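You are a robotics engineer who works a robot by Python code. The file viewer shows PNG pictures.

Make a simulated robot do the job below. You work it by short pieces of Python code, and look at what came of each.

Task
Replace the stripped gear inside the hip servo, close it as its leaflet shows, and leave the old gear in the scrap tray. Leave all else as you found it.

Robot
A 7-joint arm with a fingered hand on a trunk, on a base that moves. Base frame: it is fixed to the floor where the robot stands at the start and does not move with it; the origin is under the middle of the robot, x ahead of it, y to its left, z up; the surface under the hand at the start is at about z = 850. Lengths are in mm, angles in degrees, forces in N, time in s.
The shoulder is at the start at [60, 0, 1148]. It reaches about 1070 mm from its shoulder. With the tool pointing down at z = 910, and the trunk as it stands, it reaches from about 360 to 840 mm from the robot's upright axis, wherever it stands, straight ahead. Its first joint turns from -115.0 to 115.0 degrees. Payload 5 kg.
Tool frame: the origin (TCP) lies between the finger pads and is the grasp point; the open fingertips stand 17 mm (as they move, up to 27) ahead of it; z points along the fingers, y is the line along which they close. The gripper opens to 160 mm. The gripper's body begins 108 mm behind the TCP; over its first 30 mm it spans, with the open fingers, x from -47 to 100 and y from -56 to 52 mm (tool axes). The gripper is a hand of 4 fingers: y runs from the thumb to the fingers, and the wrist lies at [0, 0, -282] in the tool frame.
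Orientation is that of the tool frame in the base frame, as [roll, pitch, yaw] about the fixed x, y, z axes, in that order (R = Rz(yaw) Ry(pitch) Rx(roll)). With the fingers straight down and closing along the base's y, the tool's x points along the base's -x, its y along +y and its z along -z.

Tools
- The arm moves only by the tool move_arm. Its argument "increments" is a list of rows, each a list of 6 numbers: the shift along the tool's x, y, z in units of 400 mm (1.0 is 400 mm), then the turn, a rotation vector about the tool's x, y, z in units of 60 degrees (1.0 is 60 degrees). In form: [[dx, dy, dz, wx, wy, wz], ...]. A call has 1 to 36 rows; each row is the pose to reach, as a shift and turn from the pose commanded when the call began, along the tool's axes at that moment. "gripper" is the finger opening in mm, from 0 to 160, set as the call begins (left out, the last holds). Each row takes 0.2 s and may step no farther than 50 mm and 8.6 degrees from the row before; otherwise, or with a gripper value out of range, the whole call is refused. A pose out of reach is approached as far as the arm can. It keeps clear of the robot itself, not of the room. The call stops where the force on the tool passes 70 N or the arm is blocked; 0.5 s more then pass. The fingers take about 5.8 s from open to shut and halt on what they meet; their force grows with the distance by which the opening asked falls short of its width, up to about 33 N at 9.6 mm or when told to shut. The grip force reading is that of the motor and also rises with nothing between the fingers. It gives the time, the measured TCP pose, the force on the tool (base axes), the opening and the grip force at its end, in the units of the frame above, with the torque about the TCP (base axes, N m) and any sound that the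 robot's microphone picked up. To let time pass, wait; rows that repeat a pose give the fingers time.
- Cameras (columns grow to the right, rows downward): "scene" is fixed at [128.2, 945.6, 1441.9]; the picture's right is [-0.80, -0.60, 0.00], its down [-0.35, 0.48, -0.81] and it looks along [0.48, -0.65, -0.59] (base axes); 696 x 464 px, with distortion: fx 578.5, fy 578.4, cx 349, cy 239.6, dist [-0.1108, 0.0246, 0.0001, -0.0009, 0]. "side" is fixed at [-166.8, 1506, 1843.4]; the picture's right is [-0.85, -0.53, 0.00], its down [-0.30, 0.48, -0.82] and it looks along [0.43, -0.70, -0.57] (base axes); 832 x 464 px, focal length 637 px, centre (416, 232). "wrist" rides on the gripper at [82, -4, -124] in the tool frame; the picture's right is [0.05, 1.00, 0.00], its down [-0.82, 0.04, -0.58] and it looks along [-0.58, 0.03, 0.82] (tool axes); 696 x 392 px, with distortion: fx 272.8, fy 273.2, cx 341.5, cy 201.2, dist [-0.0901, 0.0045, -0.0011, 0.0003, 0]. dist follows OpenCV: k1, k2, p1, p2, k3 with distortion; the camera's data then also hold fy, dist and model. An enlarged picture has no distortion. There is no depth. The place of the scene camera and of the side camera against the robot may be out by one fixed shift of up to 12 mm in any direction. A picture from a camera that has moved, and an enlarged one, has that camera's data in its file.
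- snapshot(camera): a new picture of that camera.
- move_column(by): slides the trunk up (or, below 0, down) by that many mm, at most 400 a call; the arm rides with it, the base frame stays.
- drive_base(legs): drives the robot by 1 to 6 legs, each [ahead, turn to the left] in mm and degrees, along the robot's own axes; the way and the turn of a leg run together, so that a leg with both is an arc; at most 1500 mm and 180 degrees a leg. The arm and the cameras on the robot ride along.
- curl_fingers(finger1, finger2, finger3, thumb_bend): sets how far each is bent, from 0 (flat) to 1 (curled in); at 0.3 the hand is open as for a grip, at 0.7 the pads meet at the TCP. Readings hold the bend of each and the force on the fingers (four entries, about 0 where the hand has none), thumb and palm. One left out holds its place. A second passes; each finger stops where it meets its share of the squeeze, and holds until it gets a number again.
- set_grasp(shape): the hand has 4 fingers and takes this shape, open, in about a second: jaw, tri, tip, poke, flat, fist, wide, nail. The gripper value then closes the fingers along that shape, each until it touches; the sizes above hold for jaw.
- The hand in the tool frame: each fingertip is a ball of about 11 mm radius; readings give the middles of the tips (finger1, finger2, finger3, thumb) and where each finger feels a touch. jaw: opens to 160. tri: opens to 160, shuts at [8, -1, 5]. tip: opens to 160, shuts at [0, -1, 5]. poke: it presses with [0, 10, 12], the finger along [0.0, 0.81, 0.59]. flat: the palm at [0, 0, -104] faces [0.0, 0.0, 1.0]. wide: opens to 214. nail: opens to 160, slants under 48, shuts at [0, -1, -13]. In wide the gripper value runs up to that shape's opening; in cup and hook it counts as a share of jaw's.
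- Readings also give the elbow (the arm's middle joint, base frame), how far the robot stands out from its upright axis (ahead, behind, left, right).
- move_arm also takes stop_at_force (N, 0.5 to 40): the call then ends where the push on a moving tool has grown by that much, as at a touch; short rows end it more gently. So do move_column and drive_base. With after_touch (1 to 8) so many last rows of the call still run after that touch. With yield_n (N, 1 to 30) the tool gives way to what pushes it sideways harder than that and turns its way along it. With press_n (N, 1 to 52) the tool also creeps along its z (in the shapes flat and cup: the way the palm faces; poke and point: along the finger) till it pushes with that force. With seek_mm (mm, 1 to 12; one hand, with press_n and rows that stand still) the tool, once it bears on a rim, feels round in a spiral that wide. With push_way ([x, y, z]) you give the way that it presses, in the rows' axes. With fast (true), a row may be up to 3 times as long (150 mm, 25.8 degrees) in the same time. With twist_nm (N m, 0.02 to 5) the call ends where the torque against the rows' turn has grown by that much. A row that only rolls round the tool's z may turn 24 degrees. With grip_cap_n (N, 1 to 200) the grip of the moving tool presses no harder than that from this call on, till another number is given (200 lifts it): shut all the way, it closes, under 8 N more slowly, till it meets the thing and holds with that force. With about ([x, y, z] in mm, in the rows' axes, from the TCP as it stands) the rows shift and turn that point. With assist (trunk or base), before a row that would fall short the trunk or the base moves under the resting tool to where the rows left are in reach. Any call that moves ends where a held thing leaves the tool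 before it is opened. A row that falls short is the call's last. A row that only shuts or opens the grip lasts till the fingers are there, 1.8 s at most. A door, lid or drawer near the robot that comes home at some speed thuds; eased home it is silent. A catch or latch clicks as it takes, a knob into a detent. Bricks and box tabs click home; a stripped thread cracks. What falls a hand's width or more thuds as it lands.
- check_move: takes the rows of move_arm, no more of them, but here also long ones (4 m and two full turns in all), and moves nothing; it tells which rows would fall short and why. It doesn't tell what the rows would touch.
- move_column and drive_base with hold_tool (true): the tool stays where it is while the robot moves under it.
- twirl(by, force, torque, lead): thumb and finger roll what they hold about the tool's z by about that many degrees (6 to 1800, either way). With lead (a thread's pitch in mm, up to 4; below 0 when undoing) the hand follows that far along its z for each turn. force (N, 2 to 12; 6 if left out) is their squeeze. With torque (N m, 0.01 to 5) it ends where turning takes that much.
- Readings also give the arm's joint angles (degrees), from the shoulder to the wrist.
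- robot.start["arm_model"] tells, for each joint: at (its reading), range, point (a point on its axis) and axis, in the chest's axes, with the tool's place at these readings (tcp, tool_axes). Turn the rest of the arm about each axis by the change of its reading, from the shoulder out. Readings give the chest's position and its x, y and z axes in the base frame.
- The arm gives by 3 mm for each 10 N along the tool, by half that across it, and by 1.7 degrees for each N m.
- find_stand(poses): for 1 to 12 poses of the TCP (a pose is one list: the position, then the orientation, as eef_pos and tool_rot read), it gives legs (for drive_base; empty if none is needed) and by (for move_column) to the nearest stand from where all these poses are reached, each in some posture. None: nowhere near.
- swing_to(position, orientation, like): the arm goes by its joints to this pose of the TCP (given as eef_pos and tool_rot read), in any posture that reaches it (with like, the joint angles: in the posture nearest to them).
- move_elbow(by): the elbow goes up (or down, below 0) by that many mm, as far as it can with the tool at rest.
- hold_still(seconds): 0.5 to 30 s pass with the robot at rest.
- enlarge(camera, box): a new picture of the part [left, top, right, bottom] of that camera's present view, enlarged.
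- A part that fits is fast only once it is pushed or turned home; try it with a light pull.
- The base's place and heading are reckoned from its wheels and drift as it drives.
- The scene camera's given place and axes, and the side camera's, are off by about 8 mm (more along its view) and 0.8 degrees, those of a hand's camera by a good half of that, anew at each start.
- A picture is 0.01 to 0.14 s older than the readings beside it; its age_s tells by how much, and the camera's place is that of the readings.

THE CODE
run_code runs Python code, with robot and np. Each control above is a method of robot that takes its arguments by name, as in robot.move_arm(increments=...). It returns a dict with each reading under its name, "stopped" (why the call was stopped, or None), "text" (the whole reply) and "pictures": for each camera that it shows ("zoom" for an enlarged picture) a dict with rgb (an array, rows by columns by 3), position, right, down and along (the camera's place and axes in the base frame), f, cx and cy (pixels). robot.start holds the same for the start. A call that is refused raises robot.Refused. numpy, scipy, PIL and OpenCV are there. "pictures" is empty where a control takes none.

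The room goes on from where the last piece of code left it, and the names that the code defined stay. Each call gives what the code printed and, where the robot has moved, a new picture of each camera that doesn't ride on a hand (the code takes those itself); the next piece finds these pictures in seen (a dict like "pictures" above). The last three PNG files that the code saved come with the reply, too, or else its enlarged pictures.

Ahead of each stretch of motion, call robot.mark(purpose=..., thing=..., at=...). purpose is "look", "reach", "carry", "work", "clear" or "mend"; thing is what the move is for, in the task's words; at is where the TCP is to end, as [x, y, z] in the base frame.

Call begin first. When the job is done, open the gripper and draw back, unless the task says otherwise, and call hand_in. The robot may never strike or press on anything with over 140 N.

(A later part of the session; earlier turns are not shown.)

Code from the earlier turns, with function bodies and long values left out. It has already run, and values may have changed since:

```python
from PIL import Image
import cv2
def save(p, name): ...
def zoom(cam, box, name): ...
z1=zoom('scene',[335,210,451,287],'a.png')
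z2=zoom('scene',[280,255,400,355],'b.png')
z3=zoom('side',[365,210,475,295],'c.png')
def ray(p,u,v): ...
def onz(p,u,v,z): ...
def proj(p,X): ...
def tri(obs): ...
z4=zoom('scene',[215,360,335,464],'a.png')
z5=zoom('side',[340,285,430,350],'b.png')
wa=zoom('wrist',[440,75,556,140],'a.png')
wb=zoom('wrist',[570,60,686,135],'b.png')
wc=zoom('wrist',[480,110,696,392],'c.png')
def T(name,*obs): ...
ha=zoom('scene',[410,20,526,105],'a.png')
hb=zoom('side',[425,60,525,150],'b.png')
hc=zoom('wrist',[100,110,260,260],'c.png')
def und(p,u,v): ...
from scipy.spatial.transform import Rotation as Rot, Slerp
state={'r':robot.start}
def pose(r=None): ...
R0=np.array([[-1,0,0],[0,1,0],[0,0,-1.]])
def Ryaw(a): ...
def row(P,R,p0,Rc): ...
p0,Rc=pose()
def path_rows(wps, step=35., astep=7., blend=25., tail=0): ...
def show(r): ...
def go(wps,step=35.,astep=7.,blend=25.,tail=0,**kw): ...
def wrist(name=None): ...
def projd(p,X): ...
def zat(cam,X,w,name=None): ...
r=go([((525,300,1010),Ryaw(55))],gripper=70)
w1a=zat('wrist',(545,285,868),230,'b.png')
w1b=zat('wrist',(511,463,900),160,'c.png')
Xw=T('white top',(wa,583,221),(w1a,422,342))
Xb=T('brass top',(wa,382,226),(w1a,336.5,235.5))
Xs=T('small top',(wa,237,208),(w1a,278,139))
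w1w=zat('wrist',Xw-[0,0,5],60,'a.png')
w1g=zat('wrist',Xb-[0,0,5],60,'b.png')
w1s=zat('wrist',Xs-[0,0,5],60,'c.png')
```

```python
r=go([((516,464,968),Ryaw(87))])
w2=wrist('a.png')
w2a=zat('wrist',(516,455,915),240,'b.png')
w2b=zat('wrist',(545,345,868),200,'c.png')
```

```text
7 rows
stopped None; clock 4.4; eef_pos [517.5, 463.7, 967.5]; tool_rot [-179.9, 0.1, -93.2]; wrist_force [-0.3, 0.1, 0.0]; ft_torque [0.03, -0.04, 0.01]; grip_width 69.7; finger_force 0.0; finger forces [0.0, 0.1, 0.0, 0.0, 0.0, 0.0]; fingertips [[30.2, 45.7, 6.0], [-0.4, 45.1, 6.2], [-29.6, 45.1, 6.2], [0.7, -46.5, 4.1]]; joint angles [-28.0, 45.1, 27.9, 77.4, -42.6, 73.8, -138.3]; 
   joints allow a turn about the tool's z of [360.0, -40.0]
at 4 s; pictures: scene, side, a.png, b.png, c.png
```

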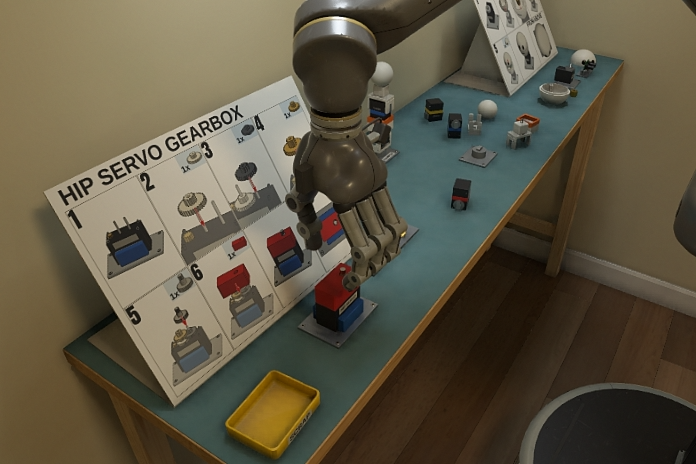

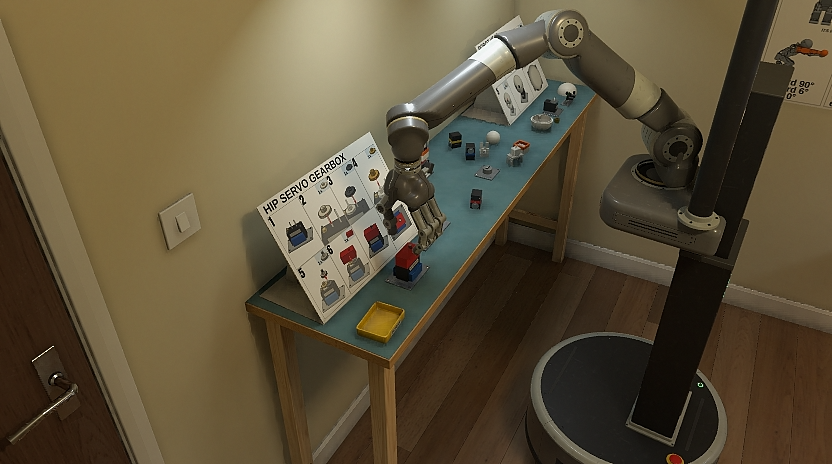

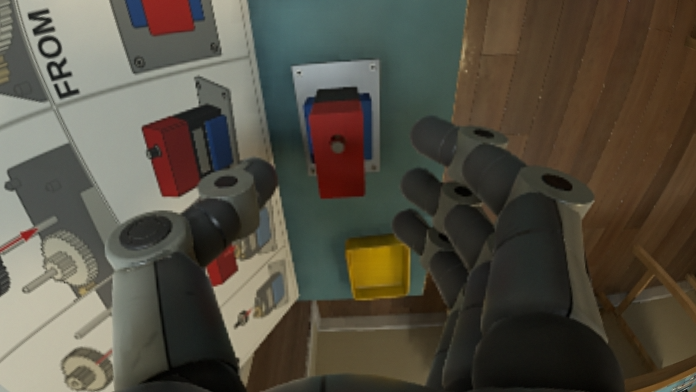

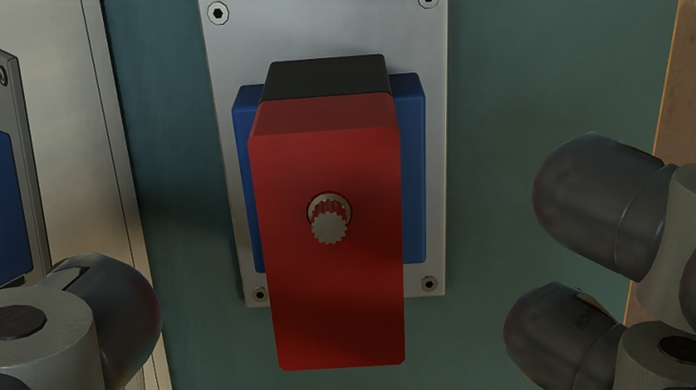

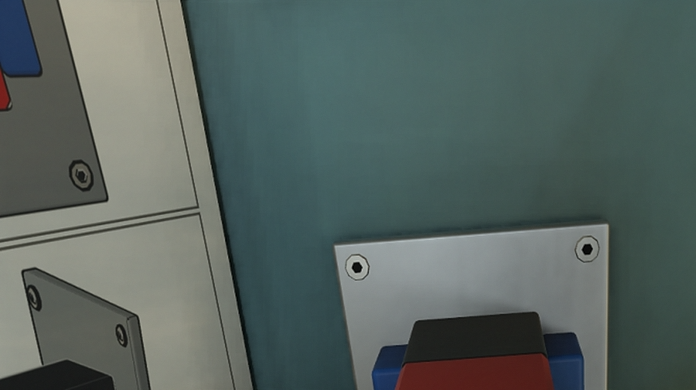

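```python
from scipy.optimize import least_squares
for z in (z1,z2,z4,ha): z['cam']='scene'
for z in (z3,z5,hb): z['cam']='side'
OBS={
'S1':[(wb,59,304),(w1b,124,61),(w2a,218,13),(w2b,357,267)],
'S2':[(wb,152,135),(w2b,587,249),(z2,498,226),(z3,455,309)],
'S3':[(wb,411,132),(w2a,429,284),(z2,337,402),(z3,358,422)],
'S4':[(w2a,260,295),(z2,177,323),(z3,241,381)],
'shaft':[(wb,417,279),(w2a,329,228),(z2,360,64),(z3,362,192)],
'white':[(wa,583,221),(w1a,422,342),(w1w,341,211),(z1,219,258),(z3,434,152)],
'brass':[(wa,382,226),(w1a,336.5,235.5),(w1g,341,210.5),(z1,315,160),(z3,481,96)],
'small':[(wa,237,208),(w1a,278,139),(w1s,336,213),(z1,385,118),(z3,519,72)],
'peg':[(wa,171,221),(w1a,238,102),(w1s,246,131),(z1,403,89),(z3,527,56)],
'c1':[(wa,36,281),(w1a,150,64),(w1s,54,47),(z1,385,68),(z3,516,45)],
'c2':[(wa,671,117),(w1a,500,342),(w1w,511,211),(z1,232,387),(z3,446,219)],
'c3':[(wa,603,274),(w1w,335,322),(z1,108,335)],
}
CAL={c:np.zeros(6) for c in ('wrist','scene','side')}
def cor(p,cal=None):
    c=(cal or CAL)[p['cam']]
    M=np.array([p['right'],p['down'],p['along']],float).T
    M2=M@Rot.from_rotvec(c[3:],degrees=True).as_matrix()
    q=dict(p);q['position']=np.array(p['position'])+M@c[:3];q['right'],q['down'],q['along']=M2.T
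    return q
EXTRA=[]  # (picture, u, v, known point, sigma px)
def bundle():
    names=list(OBS)
    X0=np.concatenate([CAL[c] for c in CAL]+[tri([(cor(p),u,v) for p,u,v in OBS[n]])[0] for n in names])
    def f(x):
        cal={c:x[6*i:6*i+6] for i,c in enumerate(CAL)};res=[]
        cache={}
        for j,n in enumerate(names):
            X=x[18+3*j:21+3*j]
            for p,u,v in OBS[n]:
                if id(p) not in cache: cache[id(p)]=cor(p,cal)
                res+=list((proj(cache[id(p)],X)-[u,v])/1.0)
        for p,u,v,X,s in EXTRA: res+=list((proj(cor(p,cal),X)-[u,v])/s)
        res+=list(cal['wrist']/[3,3,4,.4,.4,.4])+list(cal['scene']/[10,10,12,.7,.7,.7])+list(cal['side']/[10,10,12,.7,.7,.7])
        return np.array(res)
    s=least_squares(f,X0,loss='soft_l1')
    sig=np.sqrt(np.diag(np.linalg.inv(s.jac.T@s.jac)))
    for i,c in enumerate(CAL): CAL[c]=s.x[6*i:6*i+6]; print(c,np.round(CAL[c],2).tolist(),np.round(sig[6*i:6*i+6],2).tolist())
    P={n:s.x[18+3*j:21+3*j] for j,n in enumerate(names)}
    for j,n in enumerate(names): print(n,P[n],sig[18+3*j:21+3*j],[np.round(proj(cor(p),P[n])-[u,v],1).tolist() for p,u,v in OBS[n]])
    return P
PT=bundle()
def TC(name,*obs): return T(name,*[(cor(p),u,v) for p,u,v in obs])
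L=[TC('lid',(z2,232,146),(wb,484,324),(w2a,280,371)),TC('lid',(z2,325,189),(wb,573,212),(w2a,406,364)),TC('lid',(z2,441,68),(wb,366,215),(w2a,400,125)),TC('lid',(z2,356,34),(wb,292,325),(w2a,248,136))]
print(np.mean(L,0))
p0,Rc=pose()
im=w2a['rgb'].copy()
for t,rad in zip(r['fingertips'],(11,11,11,13)):
    X=p0+Rc@np.array(t); q=cor(w2a); uv=proj(q,X); d=(X-q['position'])@q['along']
    cv2.circle(im,tuple(int(round(a)) for a in uv),int(rad*q['f']/d),(0,255,0),1)
Image.fromarray(im).save('a.png')
s2=zat('scene',(516,464,965),116,'b.png')
s3=zat('side',(516,464,965),139,'c.png')
```

```text
wrist [0.31, 0.46, 0.74, -0.24, -0.09, 0.21] [1.04, 2.11, 3.04, 0.15, 0.16, 0.12]
scene [-3.07, -4.7, 8.01, -0.12, -0.7, 0.17] [3.5, 4.33, 4.35, 0.26, 0.24, 0.25]
side [-12.61, -1.51, 4.93, -0.08, -0.04, 0.26] [8.02, 6.7, 8.23, 0.25, 0.28, 0.32]
S1 [552.6 424.2 855.8] [0.8 1.1 3.6] [[0.6, 0.9], [0.0, -1.7], [-0.2, 0.2], [0.1, 0.0]]
S2 [492.5 420.4 855.9] [0.8 1.  3.6] [[-0.3, 0.3], [0.6, 0.2], [0.3, 0.1], [-0.6, -0.4]]
S3 [486.8 512.3 856.2] [0.9 1.1 3.6] [[-0.4, -0.4], [0.0, 0.7], [-0.3, -0.0], [0.3, -0.3]]
S4 [546.7 516.  856.5] [1.  1.2 3.6] [[-0.1, 0.1], [0.2, 0.2], [-0.1, -0.2]]
shaft [520.4 455.3 933.2] [0.8 1.1 3.5] [[0.3, -0.3], [-0.1, -0.4], [0.0, -0.2], [-0.8, 0.3]]
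white [552.3 339.8 873.6] [0.9 1.1 3.7] [[-0.3, 0.2], [0.2, -0.1], [0.0, 0.3], [0.2, 0.2], [0.3, -0.3]]
brass [555.2 289.8 875.5] [0.9 1.1 3.7] [[0.5, -0.3], [-0.3, -0.5], [-0.5, 0.2], [-0.2, 0.1], [1.0, 0.4]]
small [554.1 255.4 870.5] [1.  1.  3.8] [[0.4, 0.2], [-0.1, -0.4], [-0.2, -0.0], [0.1, 0.3], [-0.1, 0.1]]
peg [558.1 240.  870.4] [1.  1.  3.8] [[-0.5, 0.2], [-0.6, -0.4], [0.8, 0.3], [-0.2, -0.0], [0.4, -0.6]]
c1 [578.8 216.6 856.2] [1.1 1.  3.9] [[0.0, -0.9], [-0.1, -0.5], [-0.1, 0.3], [0.1, -0.1], [-1.2, -0.0]]
c2 [531.1 363.5 855.2] [0.8 1.1 3.6] [[0.6, 0.1], [-0.7, -0.3], [-0.1, -0.2], [-0.1, -0.3], [0.5, 2.1]]
c3 [570.2 366.  855.6] [0.9 1.2 3.7] [[-0.7, 0.3], [0.9, 0.1], [-0.1, -0.3]]
lid [534.4 500.4 925. ] [0.6 0.5 0.3]
lid [500.5 498.5 924.6] [0.3 0.4 0.4]
lid [504.8 434.7 925.3] [0.4 0.3 0.2]
lid [537.7 436.8 925.2] [1.  0.6 0.5]
[519.3 467.6 925. ]
at 4 s; pictures: a.png, b.png, c.png
```

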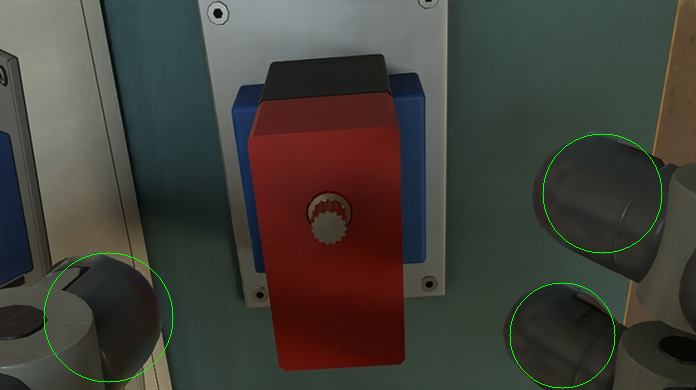

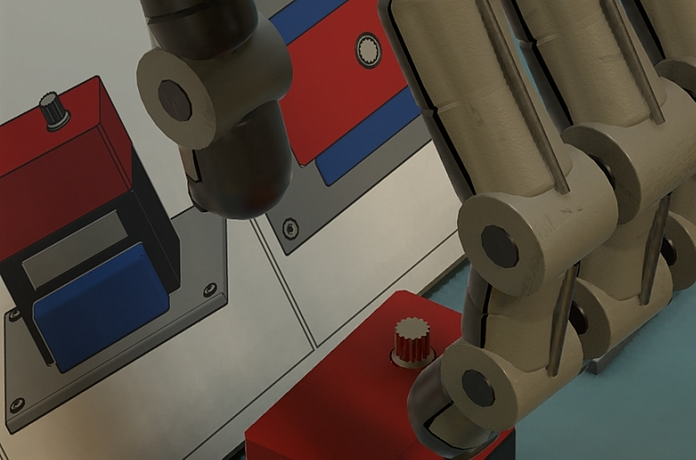

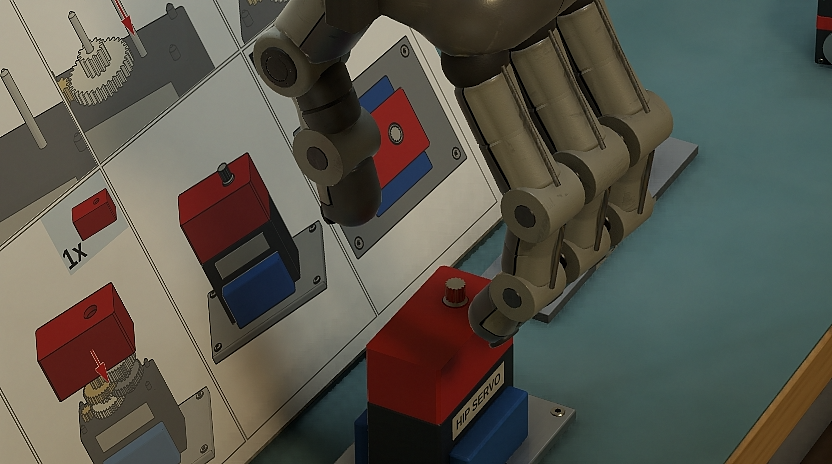

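```python
YAW=93.6
robot.mark(purpose='reach',thing='hip servo lid',at=[518.6,468,920])
r=go([((518.6,468,920),Ryaw(YAW))],step=15,gripper=46)
w3=wrist('a.png')
w3a=zat('wrist',(519,462,920),330,'b.png')
s3=zat('scene',(519,468,910),116,'c.png')
```

```text
5 rows
stopped None; clock 5.9; eef_pos [518.4, 467.8, 917.5]; tool_rot [179.8, -0.4, -86.4]; wrist_force [-0.7, -0.4, 0.2]; ft_torque [-0.02, -0.04, 0.02]; grip_width 45.7; finger_force 0.1; finger forces [0.0, 0.1, 0.1, 0.1, 0.0, 0.1]; fingertips [[29.8, 33.4, 5.7], [0.4, 33.4, 5.7], [-29.8, 34.3, 5.9], [-0.4, -34.1, 4.5]]; joint angles [-28.2, 49.6, 28.2, 77.5, -44.0, 69.7, -142.0]; 
   joints allow a turn about the tool's z of [360.0, -30.0]
at 6 s; pictures: scene, side, a.png, b.png, c.png
```

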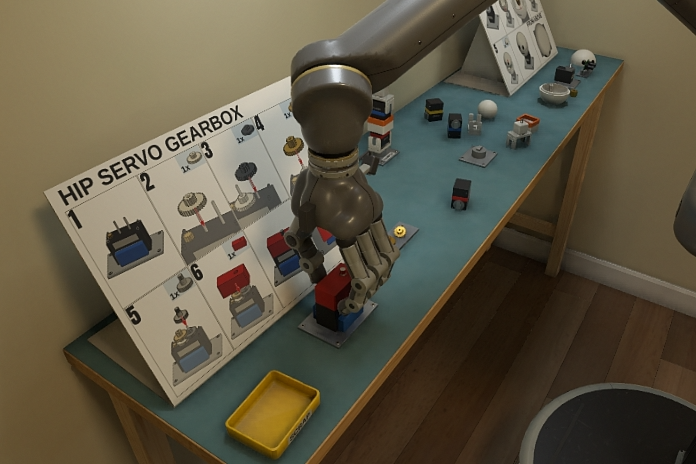

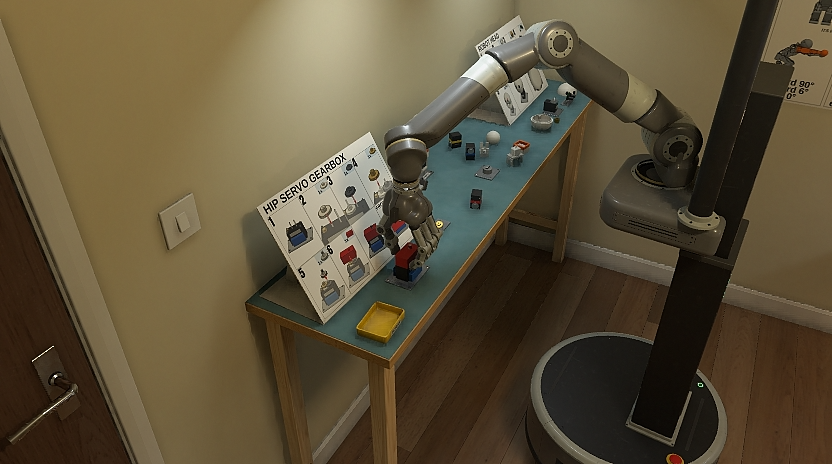

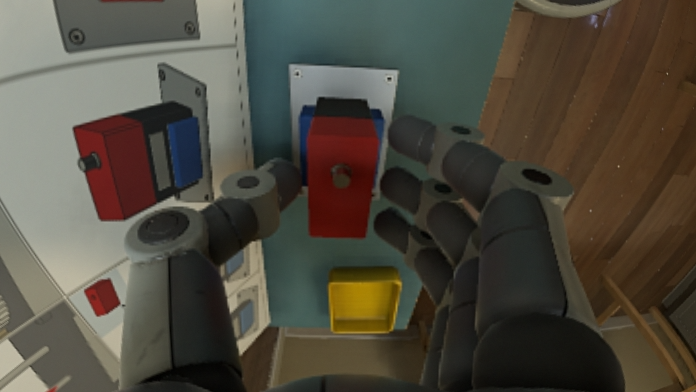

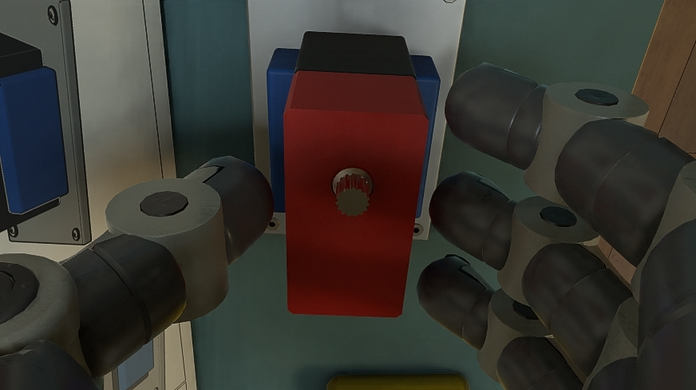

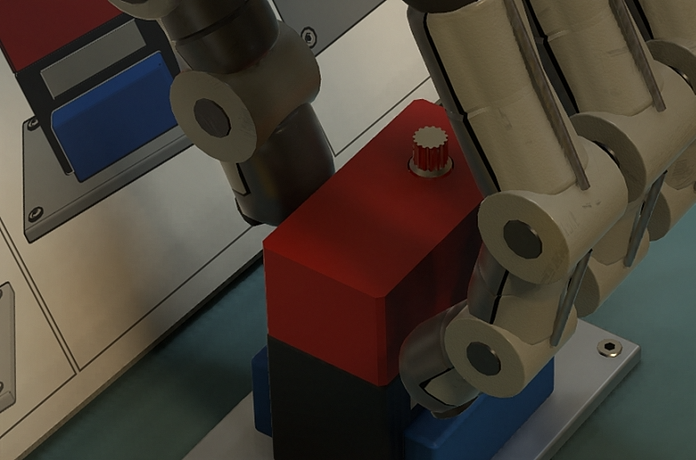

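```python
w3b=zat('wrist',(522,422,856),130,'a.png')
def still(n=1,**kw):
    r=robot.move_arm(increments=[[0,0,0,0,0,0]]*n,**kw); state['r']=r; show(r); return r
r=still(1,gripper=0,grip_cap_n=20)
w4a=zat('wrist',(519,462,920),330,'b.png')
s4=zat('scene',(519,468,910),116,'c.png')
lid_grasp=pose()
```

```text
stopped None; clock 7.2; eef_pos [518.4, 467.6, 917.2]; tool_rot [179.8, -0.4, -86.4]; wrist_force [-1.0, -0.1, 0.3]; ft_torque [0.01, 0.07, 0.02]; grip_width 30.5; finger_force 19.7; finger forces [5.7, 5.6, 5.6, 0.1, 16.8, 0.1]; fingertips [[30.0, 24.4, 6.0], [0.2, 25.2, 6.2], [-29.6, 25.1, 5.6], [0.2, -27.3, 3.4]]; joint angles [-28.2, 49.6, 28.2, 77.5, -44.0, 69.7, -142.0]; 
   mean force [-0.5, -0.18, 0.13]
   touch [[29.6, 16.8, 5.7], [0.0, 17.0, 6.4], [-30.4, 16.5, 5.9], [0.3, -17.0, 4.0]]
   joints allow a turn about the tool's z of [360.0, -30.0]
at 7 s; pictures: scene, side, a.png, b.png, c.png
```

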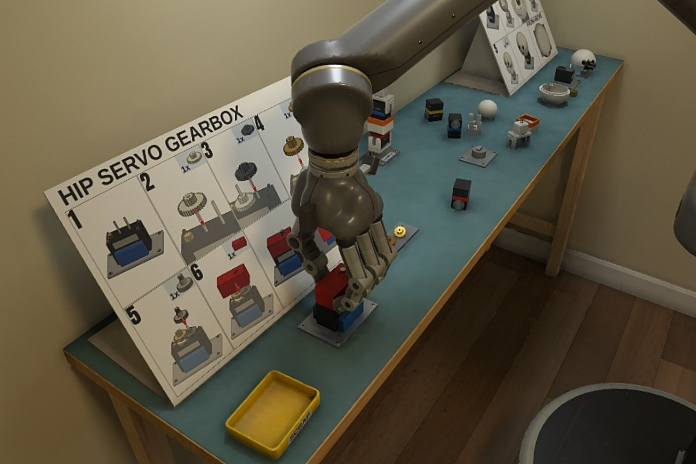

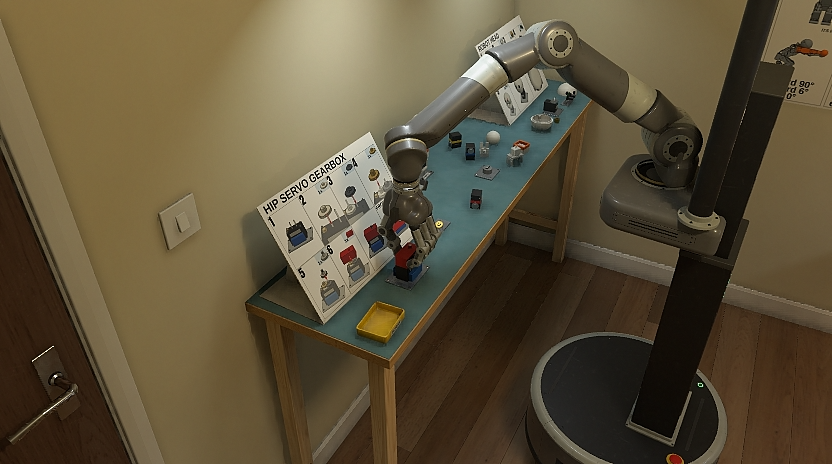

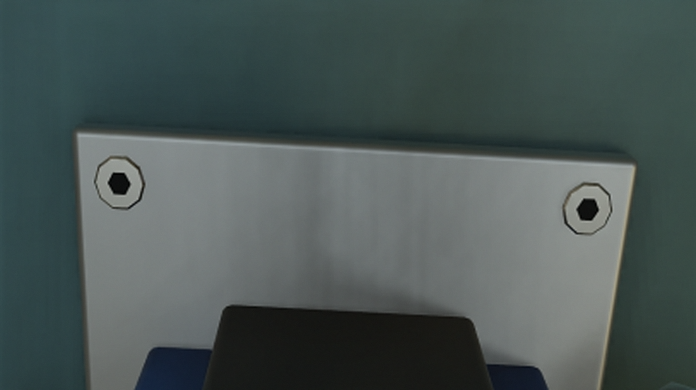

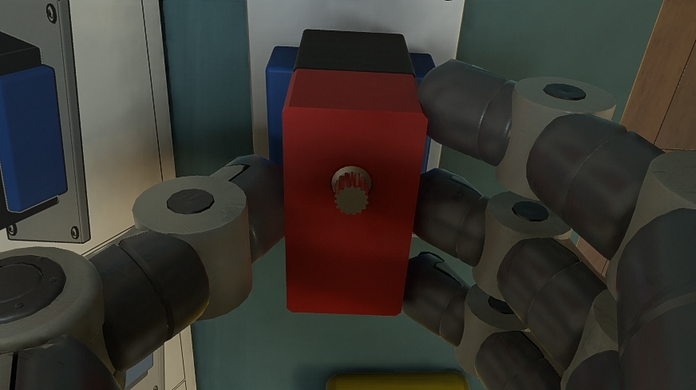

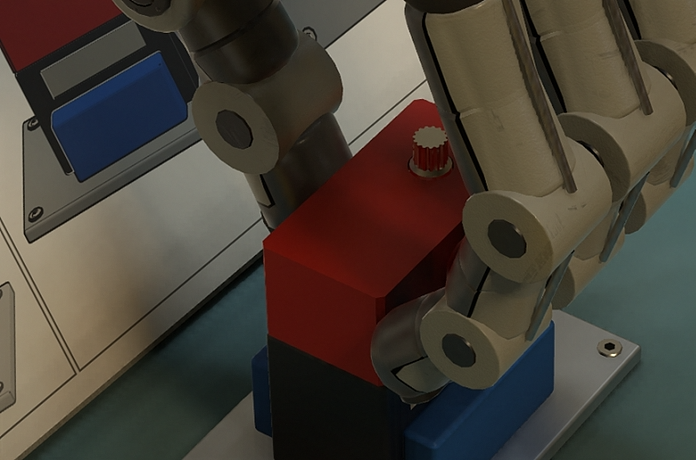

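```python
def rel(d,n,tail=0,**kw):
    p0,Rc=pose()
    rows=[[float(x) for x in row(p0+np.array(d,float)*(k+1)/n,Rc,p0,Rc)] for k in range(n)]
    r=robot.move_arm(increments=rows+[rows[-1]]*tail,**kw); state['r']=r; show(r); return r
robot.mark(purpose='work',thing='hip servo lid',at=[518.4,467.6,931])
r=rel([0,0,14],5,stop_at_force=25)
w5a=zat('wrist',(519,462,925),330,'b.png')
s5=zat('scene',(519,468,910),116,'c.png')
```

```text
stopped None; clock 8.7; eef_pos [518.5, 467.8, 932.7]; tool_rot [179.8, -0.3, -86.4]; wrist_force [0.6, 0.2, -0.6]; ft_torque [-0.02, -0.02, 0.0]; grip_width 30.7; finger_force 19.9; finger forces [6.2, 6.2, 6.3, 0.0, 18.6, 0.0]; fingertips [[30.0, 24.4, 6.0], [0.2, 25.2, 6.2], [-29.6, 25.1, 5.6], [-0.5, -25.4, 3.8]]; joint angles [-28.1, 48.6, 28.5, 77.2, -44.0, 71.3, -142.9]; 
   touch [[29.2, 17.0, 6.3], [0.4, 17.5, 5.6], [-30.1, 16.5, 5.7], [0.4, -16.8, 4.0]]
   joints allow a turn about the tool's z of [360.0, -30.0]
   heard pop
at 9 s; pictures: scene, side, b.png, c.png
```

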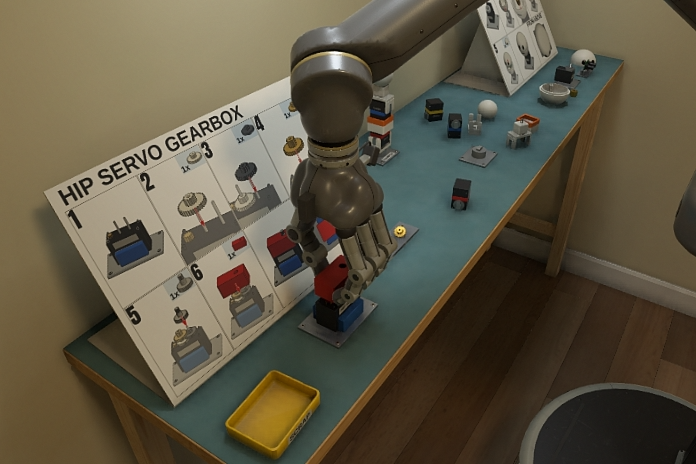

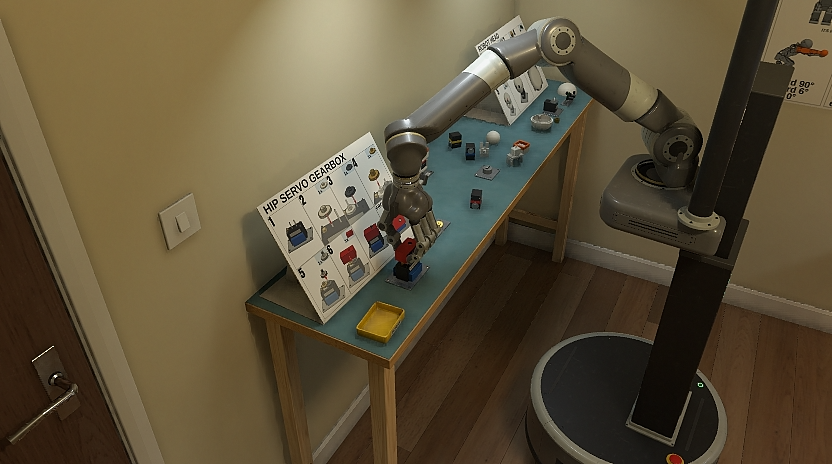

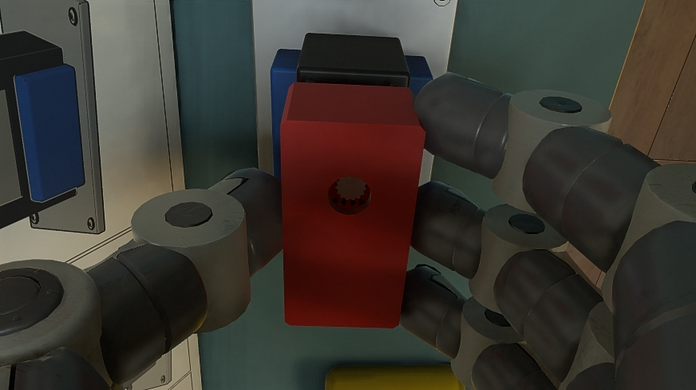

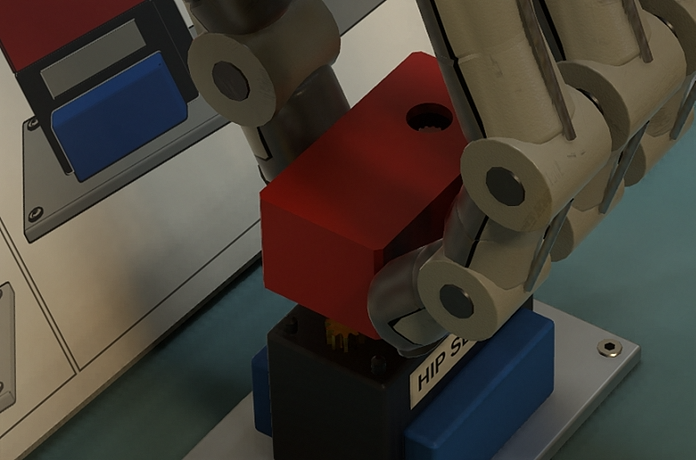

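```python
p0,Rc=pose()
robot.mark(purpose='carry',thing='hip servo lid',at=[462,262,868])
r=go([(p0+[0,0,45],Ryaw(YAW)),((470,370,965),Ryaw(YAW)),((462,262,915),Ryaw(YAW)),((462,262,878),Ryaw(YAW))],step=25,blend=[15,40,25])
w6=wrist('a.png')
s6=zat('scene',(519,468,912),80,'b.png')
d6=zat('side',(519,468,912),70,'c.png')
```

```text
14 rows
stopped None; clock 11.9; eef_pos [460.9, 261.5, 878.1]; tool_rot [-180.0, 0.4, -86.3]; wrist_force [-0.7, -0.2, 0.5]; ft_torque [-0.01, 0.03, -0.04]; grip_width 30.7; finger_force 19.8; finger forces [6.2, 6.3, 6.3, 0.0, 18.6, 0.0]; fingertips [[30.0, 24.4, 6.0], [0.2, 25.2, 6.2], [-29.6, 25.1, 5.6], [-0.5, -25.4, 3.8]]; joint angles [-9.0, 33.0, 28.1, 116.3, -35.8, 42.2, -140.9]; 
   touch [[30.0, 16.7, 6.2], [0.1, 16.7, 5.8], [-29.7, 17.1, 5.6], [0.3, -16.9, 4.0]]
   joints allow a turn about the tool's z of [360.0, -50.0]
at 12 s; pictures: scene, side, a.png, b.png, c.png
```

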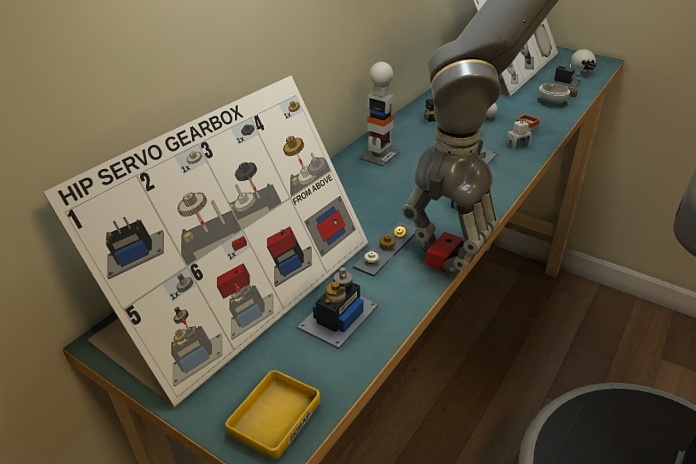

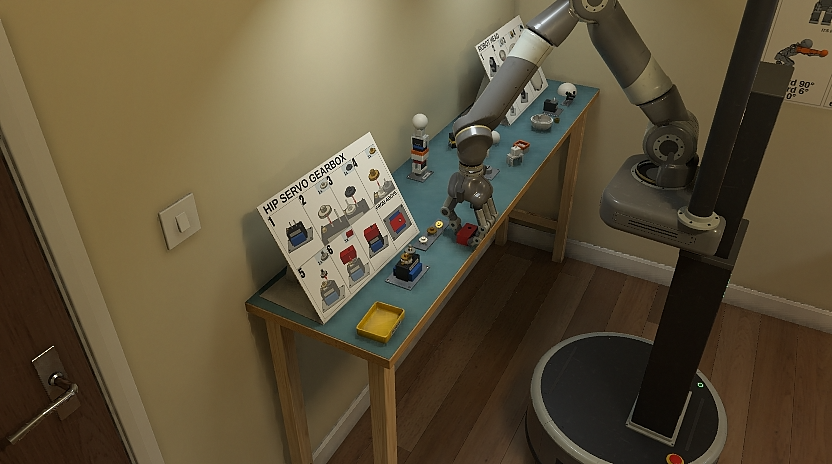

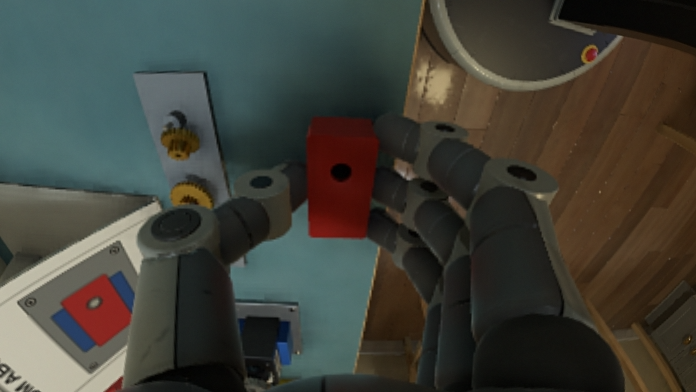

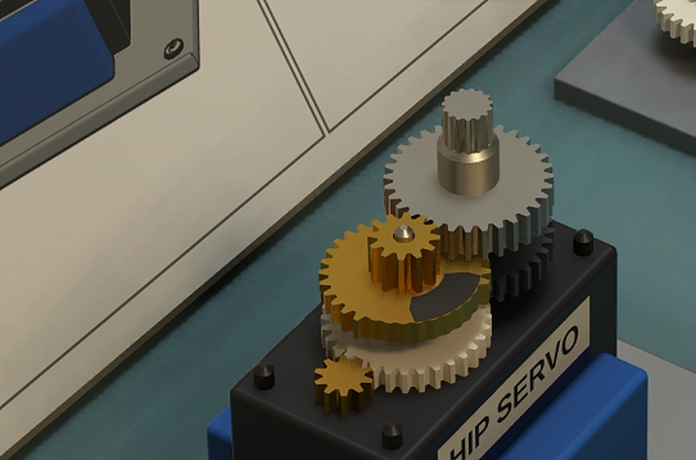

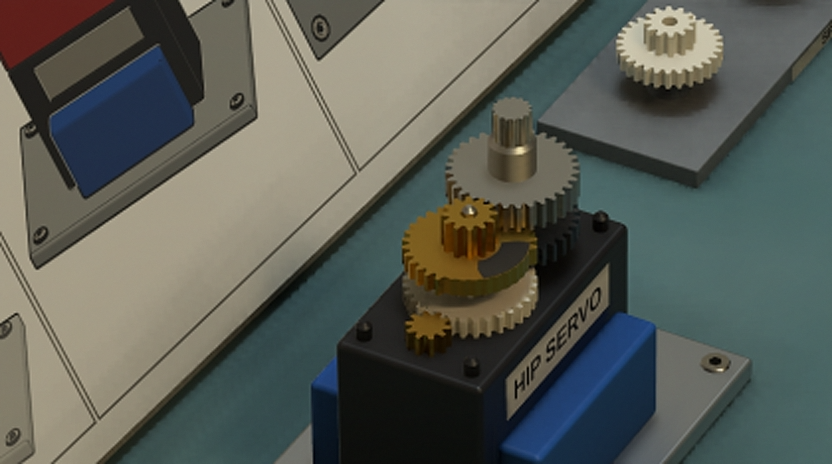

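```python
w6a=zat('wrist',(557,255,868),150,'a.png')
w6b=zat('wrist',(522,422,858),130,'b.png')
r=rel([0,0,-16],8,stop_at_force=3)
lid_park=pose()
w7a=zat('wrist',pose()[0]+[0,-6,3],330,'c.png')
def diam(p,ul,ur,v,z):
    q=cor(p);return np.linalg.norm(onz(q,ul,v,z)-onz(q,ur,v,z))
print('old',diam(s6,319,492,274,913),'spare big',diam(z1,264.5,364,185,868),'small',diam(z1,352,424.5,130,863),'out',diam(s6,383,555,175,919))
```

```text
stopped stopped in row 5: the force on the tool changed by as much as was asked; the commanded pose now lies on the row's line, as far along as the tool got; clock 13.5; eef_pos [461.3, 262.4, 871.6]; tool_rot [179.9, 0.4, -86.3]; wrist_force [0.1, -0.1, 1.3]; ft_torque [-0.05, -0.02, 0.01]; grip_width 30.9; finger_force 20.2; finger forces [6.7, 6.5, 6.1, 0.0, 19.2, 0.1]; fingertips [[30.0, 24.4, 6.0], [0.2, 25.2, 6.2], [-29.6, 25.1, 5.6], [0.0, -25.8, 2.3]]; joint angles [-9.5, 33.7, 27.6, 116.3, -36.3, 41.5, -140.1]; 
   touch [[30.1, 16.9, 6.5], [-0.1, 16.9, 5.7], [-29.6, 17.2, 6.0], [0.4, -16.0, 3.9]]
   joints allow a turn about the tool's z of [360.0, -50.0]
   stopped in row 5 the force on the tool changed by as much as was asked; the commanded pose now lies on the row's line, as far along as the tool got
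old 27.605696426799494 spare big 27.726980442622228 small 20.81268676300523 out 27.79265284168476
at 14 s; pictures: scene, side, a.png, b.png, c.png
```

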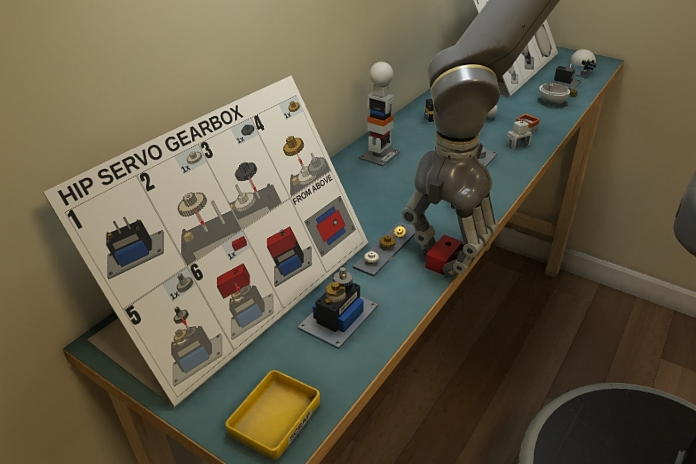

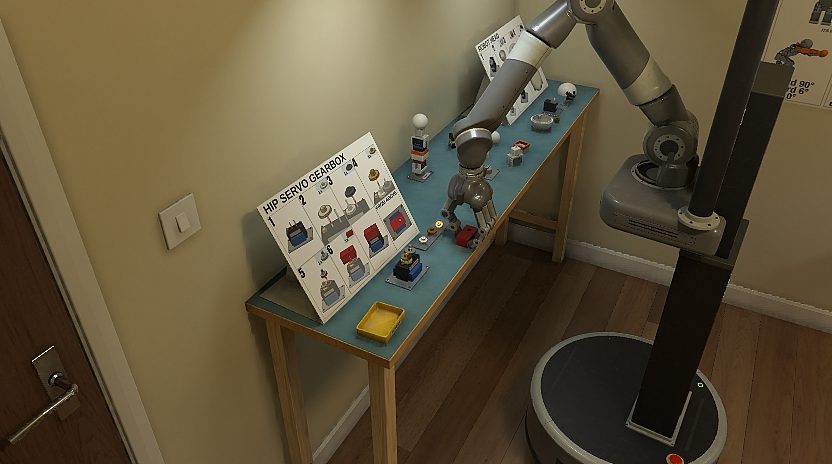

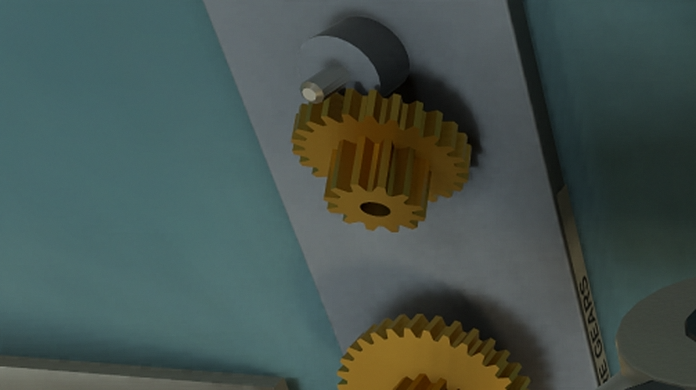

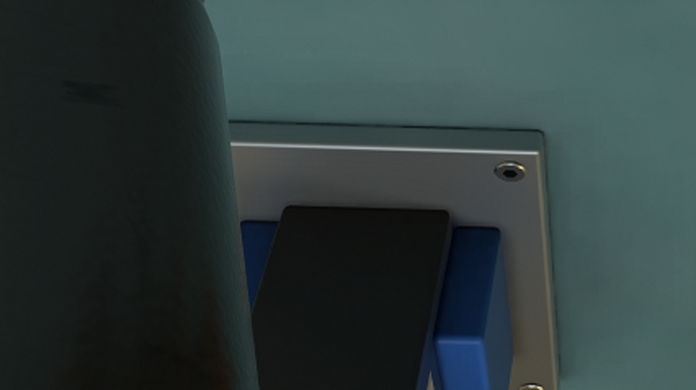

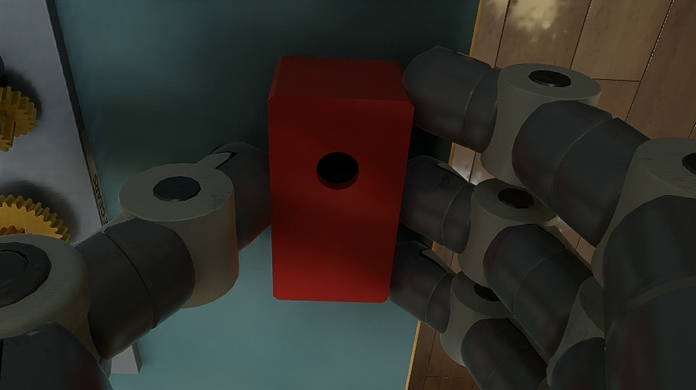

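```python
OBS['S1']+= [(w3b,119,183)]
OBS['S2']+= [(w3b,587.5,209),(w6b,510,172),(s4,609,347),(d6,715,361)]
OBS['S3']+= [(w3a,416,230)]
OBS['S4']+= [(w3a,273,224)]
OBS['shaft']+= [(w3a,352,201.5),(w4a,351,200),(s4,430,138),(s6,467,104),(d6,512,109)]
OBS['peg']+=[(w6a,309,93)]
OBS['small']+=[(w6a,376,208.5)]
PT=bundle()
print('table at servo plate corner', TC('t',(w6b,545,131),(z2,523,236)))
print('plate top corner', TC('t',(w6b,541,152),(z2,522,224),(w3b,636,165)))
def intool(p,X): P,R=p['pose']; return R.T@(np.array(X)-P)
a=TC('lid bottom corner',(s4,387,385),(z3,348,322))
q=cor(s4)
for z in (897,899,901,903): print(z,proj(q,(500.4,499.3,z)))
for z in (923,925,927): print(z,proj(q,(500.4,499.3,z)))
s7=zat('scene',pose()[0]+[0,0,-5],90,'a.png')
d7=zat('side',pose()[0]+[0,0,-5],70,'b.png')
```

```text
wrist [-1.55, -0.09, 2.59, -0.55, 0.4, -0.01] [0.59, 2.22, 3.07, 0.1, 0.07, 0.06]
scene [5.14, -9.56, 6.81, -0.57, -1.33, 0.05] [2.77, 4.45, 3.76, 0.22, 0.17, 0.18]
side [1.22, -9.11, 5.12, -0.43, -0.57, 0.18] [5.02, 6.85, 6.75, 0.22, 0.17, 0.21]
S1 [552.5 426.6 854.5] [0.5 0.5 3.8] [[0.7, 0.4], [0.6, -2.3], [1.3, 1.6], [1.7, 1.6], [-10.1, -2.0]]
S2 [492.3 422.4 855. ] [0.5 0.4 3.7] [[1.3, 0.3], [3.3, 1.8], [0.4, -0.2], [-0.0, -1.0], [-7.3, -2.5], [0.5, 0.3], [0.6, 0.3], [-0.3, 0.8]]
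S3 [485.9 514.2 855.6] [0.5 0.5 3.8] [[-0.5, -0.3], [1.7, 1.5], [-0.4, 0.0], [0.7, -0.5], [-1.8, -0.4]]
S4 [546.1 518.1 855.5] [0.6 0.5 3.8] [[0.7, 0.5], [0.4, 0.2], [-0.1, -0.2], [-3.9, -0.5]]
shaft [519.8 456.9 932.3] [0.5 0.4 3.7] [[-0.9, -0.1], [4.9, 1.2], [0.5, 0.1], [-0.2, -0.2], [-0.8, -0.6], [0.3, 0.3], [0.2, -1.0], [-0.4, 0.3], [-0.1, -0.1]]
white [553.1 342.1 871.6] [0.4 0.3 3.7] [[-0.5, 0.4], [0.4, -0.2], [0.4, 0.1], [-0.1, 0.1], [0.1, -0.6]]
brass [556.6 292.  873. ] [0.4 0.3 3.7] [[0.3, -0.0], [-0.1, -0.6], [-0.2, 0.1], [-0.3, 0.1], [0.8, 0.2]]
small [555.8 257.5 867.4] [0.4 0.3 3.7] [[-0.1, 0.0], [0.1, -0.6], [0.4, -0.5], [0.2, 1.1], [-0.2, 0.4], [-1.2, 0.4]]
peg [560.  242.  867.3] [0.4 0.3 3.7] [[-0.9, 0.6], [-0.8, -0.4], [0.2, 0.2], [-0.1, -0.1], [0.3, -0.8], [0.5, 0.3]]
c1 [580.9 218.8 852.8] [0.5 0.3 3.8] [[0.0, -1.3], [-0.2, -0.5], [-0.2, 0.4], [0.3, -0.1], [-1.4, 0.0]]
c2 [531.7 365.8 853.4] [0.4 0.4 3.7] [[0.9, 0.4], [-0.6, -0.5], [-0.0, -0.5], [-0.4, -0.4], [0.5, 1.9]]
c3 [570.9 368.6 853.8] [0.5 0.4 3.7] [[-0.7, 0.0], [1.0, -0.0], [-0.5, -0.5]]
t [486.5 416.5 849.2] [0.2 0.2]
table at servo plate corner [486.5 416.5 849.2]
t [486.6 416.7 854.2] [0.4 0.5 0.5]
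plate top corner [486.6 416.7 854.2]
lid bottom corner [503.5 495.  891.4] [0.2 0.2]
897 [385.4 384. ]
899 [385.1 377.7]
901 [384.9 371.3]
903 [384.6 364.9]
923 [382.  299.8]
925 [381.8 293.1]
927 [381.5 286.5]
at 14 s; pictures: a.png, b.png
```

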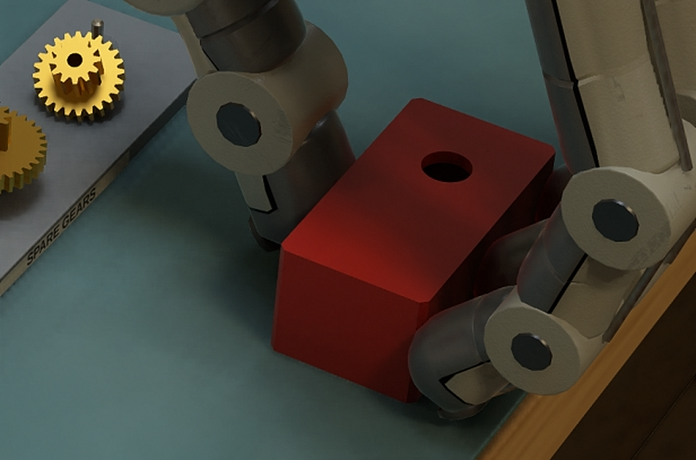

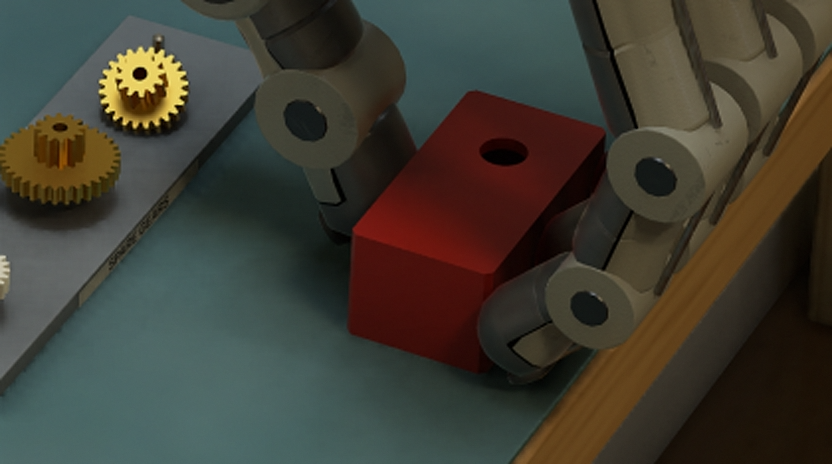

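```python
robot.mark(purpose='clear',thing='hip servo lid',at=[480,340,975])
r=still(1,gripper=46)
w8a=zat('wrist',pose()[0]+[0,-6,3],330,'a.png')
p0,Rc=pose()
r=go([(p0+[0,0,60],Ryaw(YAW)),((480,340,975),Ryaw(YAW))],step=30,blend=25)
robot.mark(purpose='reach',thing='output gear',at=[519,457,933])
r=robot.set_grasp(shape='tip'); state['r']=r; show(r)
w9=wrist('b.png')
s9=zat('scene',(461,262,865),90,'c.png')
```

```text
stopped None; clock 14.7; eef_pos [461.3, 262.4, 871.2]; tool_rot [-180.0, 0.4, -86.3]; wrist_force [1.1, -0.4, -0.4]; ft_torque [0.0, -0.01, 0.01]; grip_width 45.2; finger_force 0.1; finger forces [0.0, 0.1, 0.1, 0.0, 0.0, 0.0]; fingertips [[30.6, 32.8, 5.6], [-0.1, 34.3, 5.6], [-30.2, 32.9, 6.2], [-0.2, -34.0, 3.7]]; joint angles [-9.4, 33.7, 27.6, 116.3, -36.2, 41.3, -140.1]; 
   mean force [-0.13, -0.01, 0.71]
   joints allow a turn about the tool's z of [360.0, -50.0]
7 rows
stopped None; clock 16.5; eef_pos [480.3, 339.9, 975.3]; tool_rot [179.9, -0.3, -86.6]; wrist_force [0.0, 0.1, -0.2]; ft_torque [-0.02, 0.02, 0.01]; grip_width 45.7; finger_force 0.0; finger forces [0.0, 0.1, 0.0, 0.0, 0.0, 0.0]; fingertips [[30.4, 34.1, 6.5], [-0.1, 34.3, 5.6], [-30.6, 33.9, 5.5], [-0.2, -34.0, 3.7]]; joint angles [-13.8, 30.8, 32.2, 101.9, -37.0, 62.4, -145.7]; 
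   joints allow a turn about the tool's z of [360.0, -40.0]
stopped None; clock 17.4; eef_pos [480.4, 339.7, 975.3]; tool_rot [179.9, -0.2, -86.6]; wrist_force [-0.3, -0.2, -0.6]; ft_torque [0.01, 0.01, 0.0]; grip_width 159.1; finger_force 0.0; finger forces [0.0, 0.0, 0.0, 0.0, 0.0, 0.0]; fingertips [[31.0, 119.1, -9.8], [0.1, 89.1, 6.9], [-30.6, 118.2, -9.5], [0.4, -89.9, 5.7]]; joint angles [-13.7, 30.8, 32.3, 102.0, -36.9, 62.3, -145.8];
at 17 s; pictures: scene, side, a.png, b.png, c.png
```

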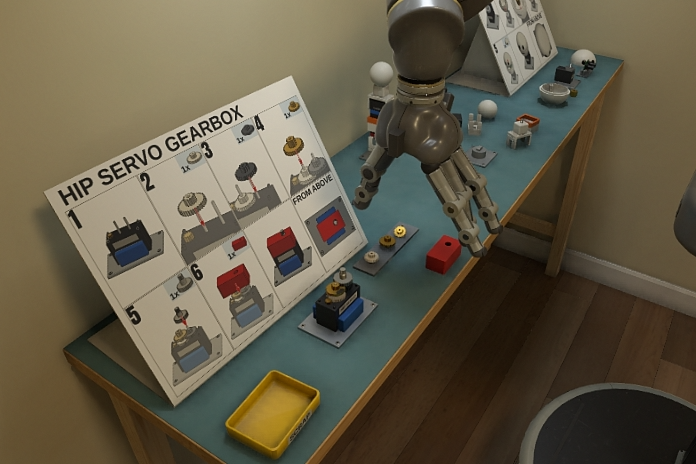

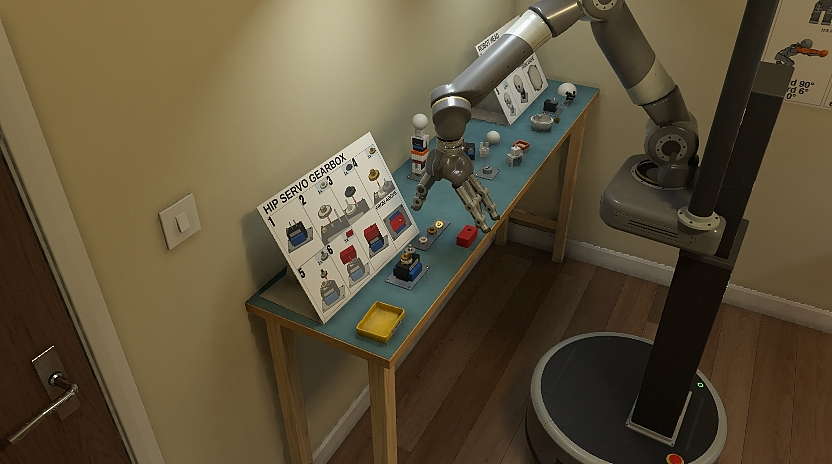

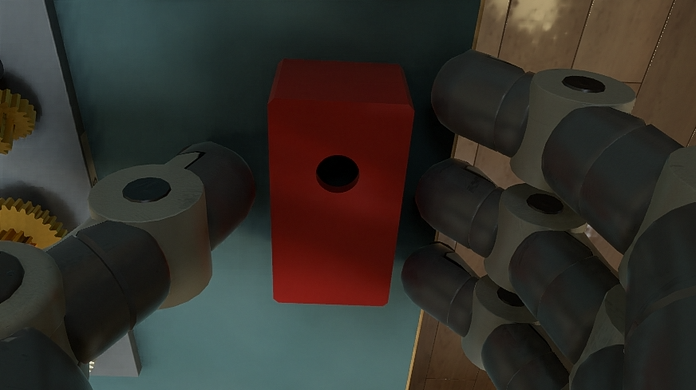

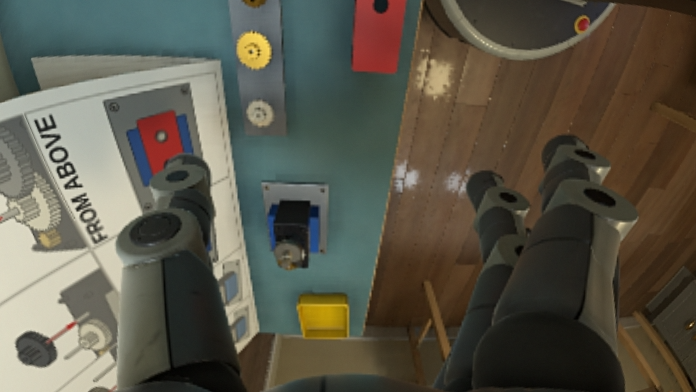

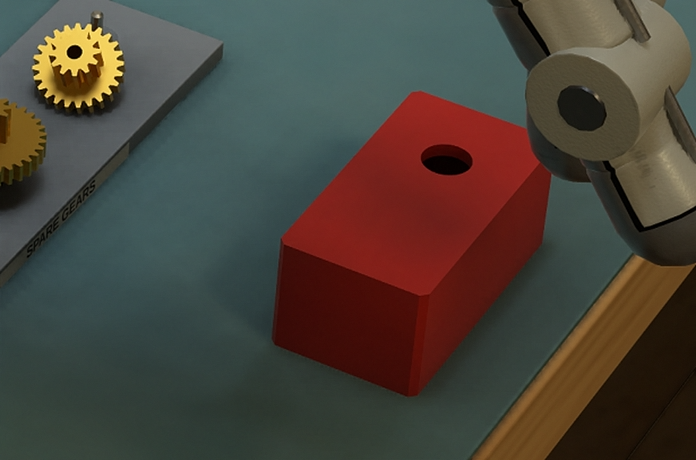

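```python
w9a=zat('wrist',(520,445,885),180,'a.png')
w9b=zat('wrist',(555,316,868),220,'b.png')
r=go([((519,457,962),Ryaw(YAW))],step=8,gripper=24)
w10=wrist()
w10a=zat('wrist',(519,455,900),250,'c.png')
```

```text
18 rows
stopped None; clock 21.4; eef_pos [518.9, 458.4, 960.2]; tool_rot [-179.9, -0.1, -86.4]; wrist_force [-0.2, -0.2, 0.5]; ft_torque [0.01, 0.05, 0.0]; grip_width 23.6; finger_force 0.0; finger forces [0.1, 0.1, 0.1, 0.0, 0.0, 0.1]; fingertips [[30.2, 123.3, -15.1], [0.2, 23.0, 6.5], [-29.6, 122.1, -12.7], [-0.2, -24.1, 4.4]]; joint angles [-26.6, 45.5, 29.3, 78.4, -43.8, 73.0, -144.3]; 
   joints allow a turn about the tool's z of [360.0, -30.0]
at 21 s; pictures: scene, side, a.png, b.png, c.png
```

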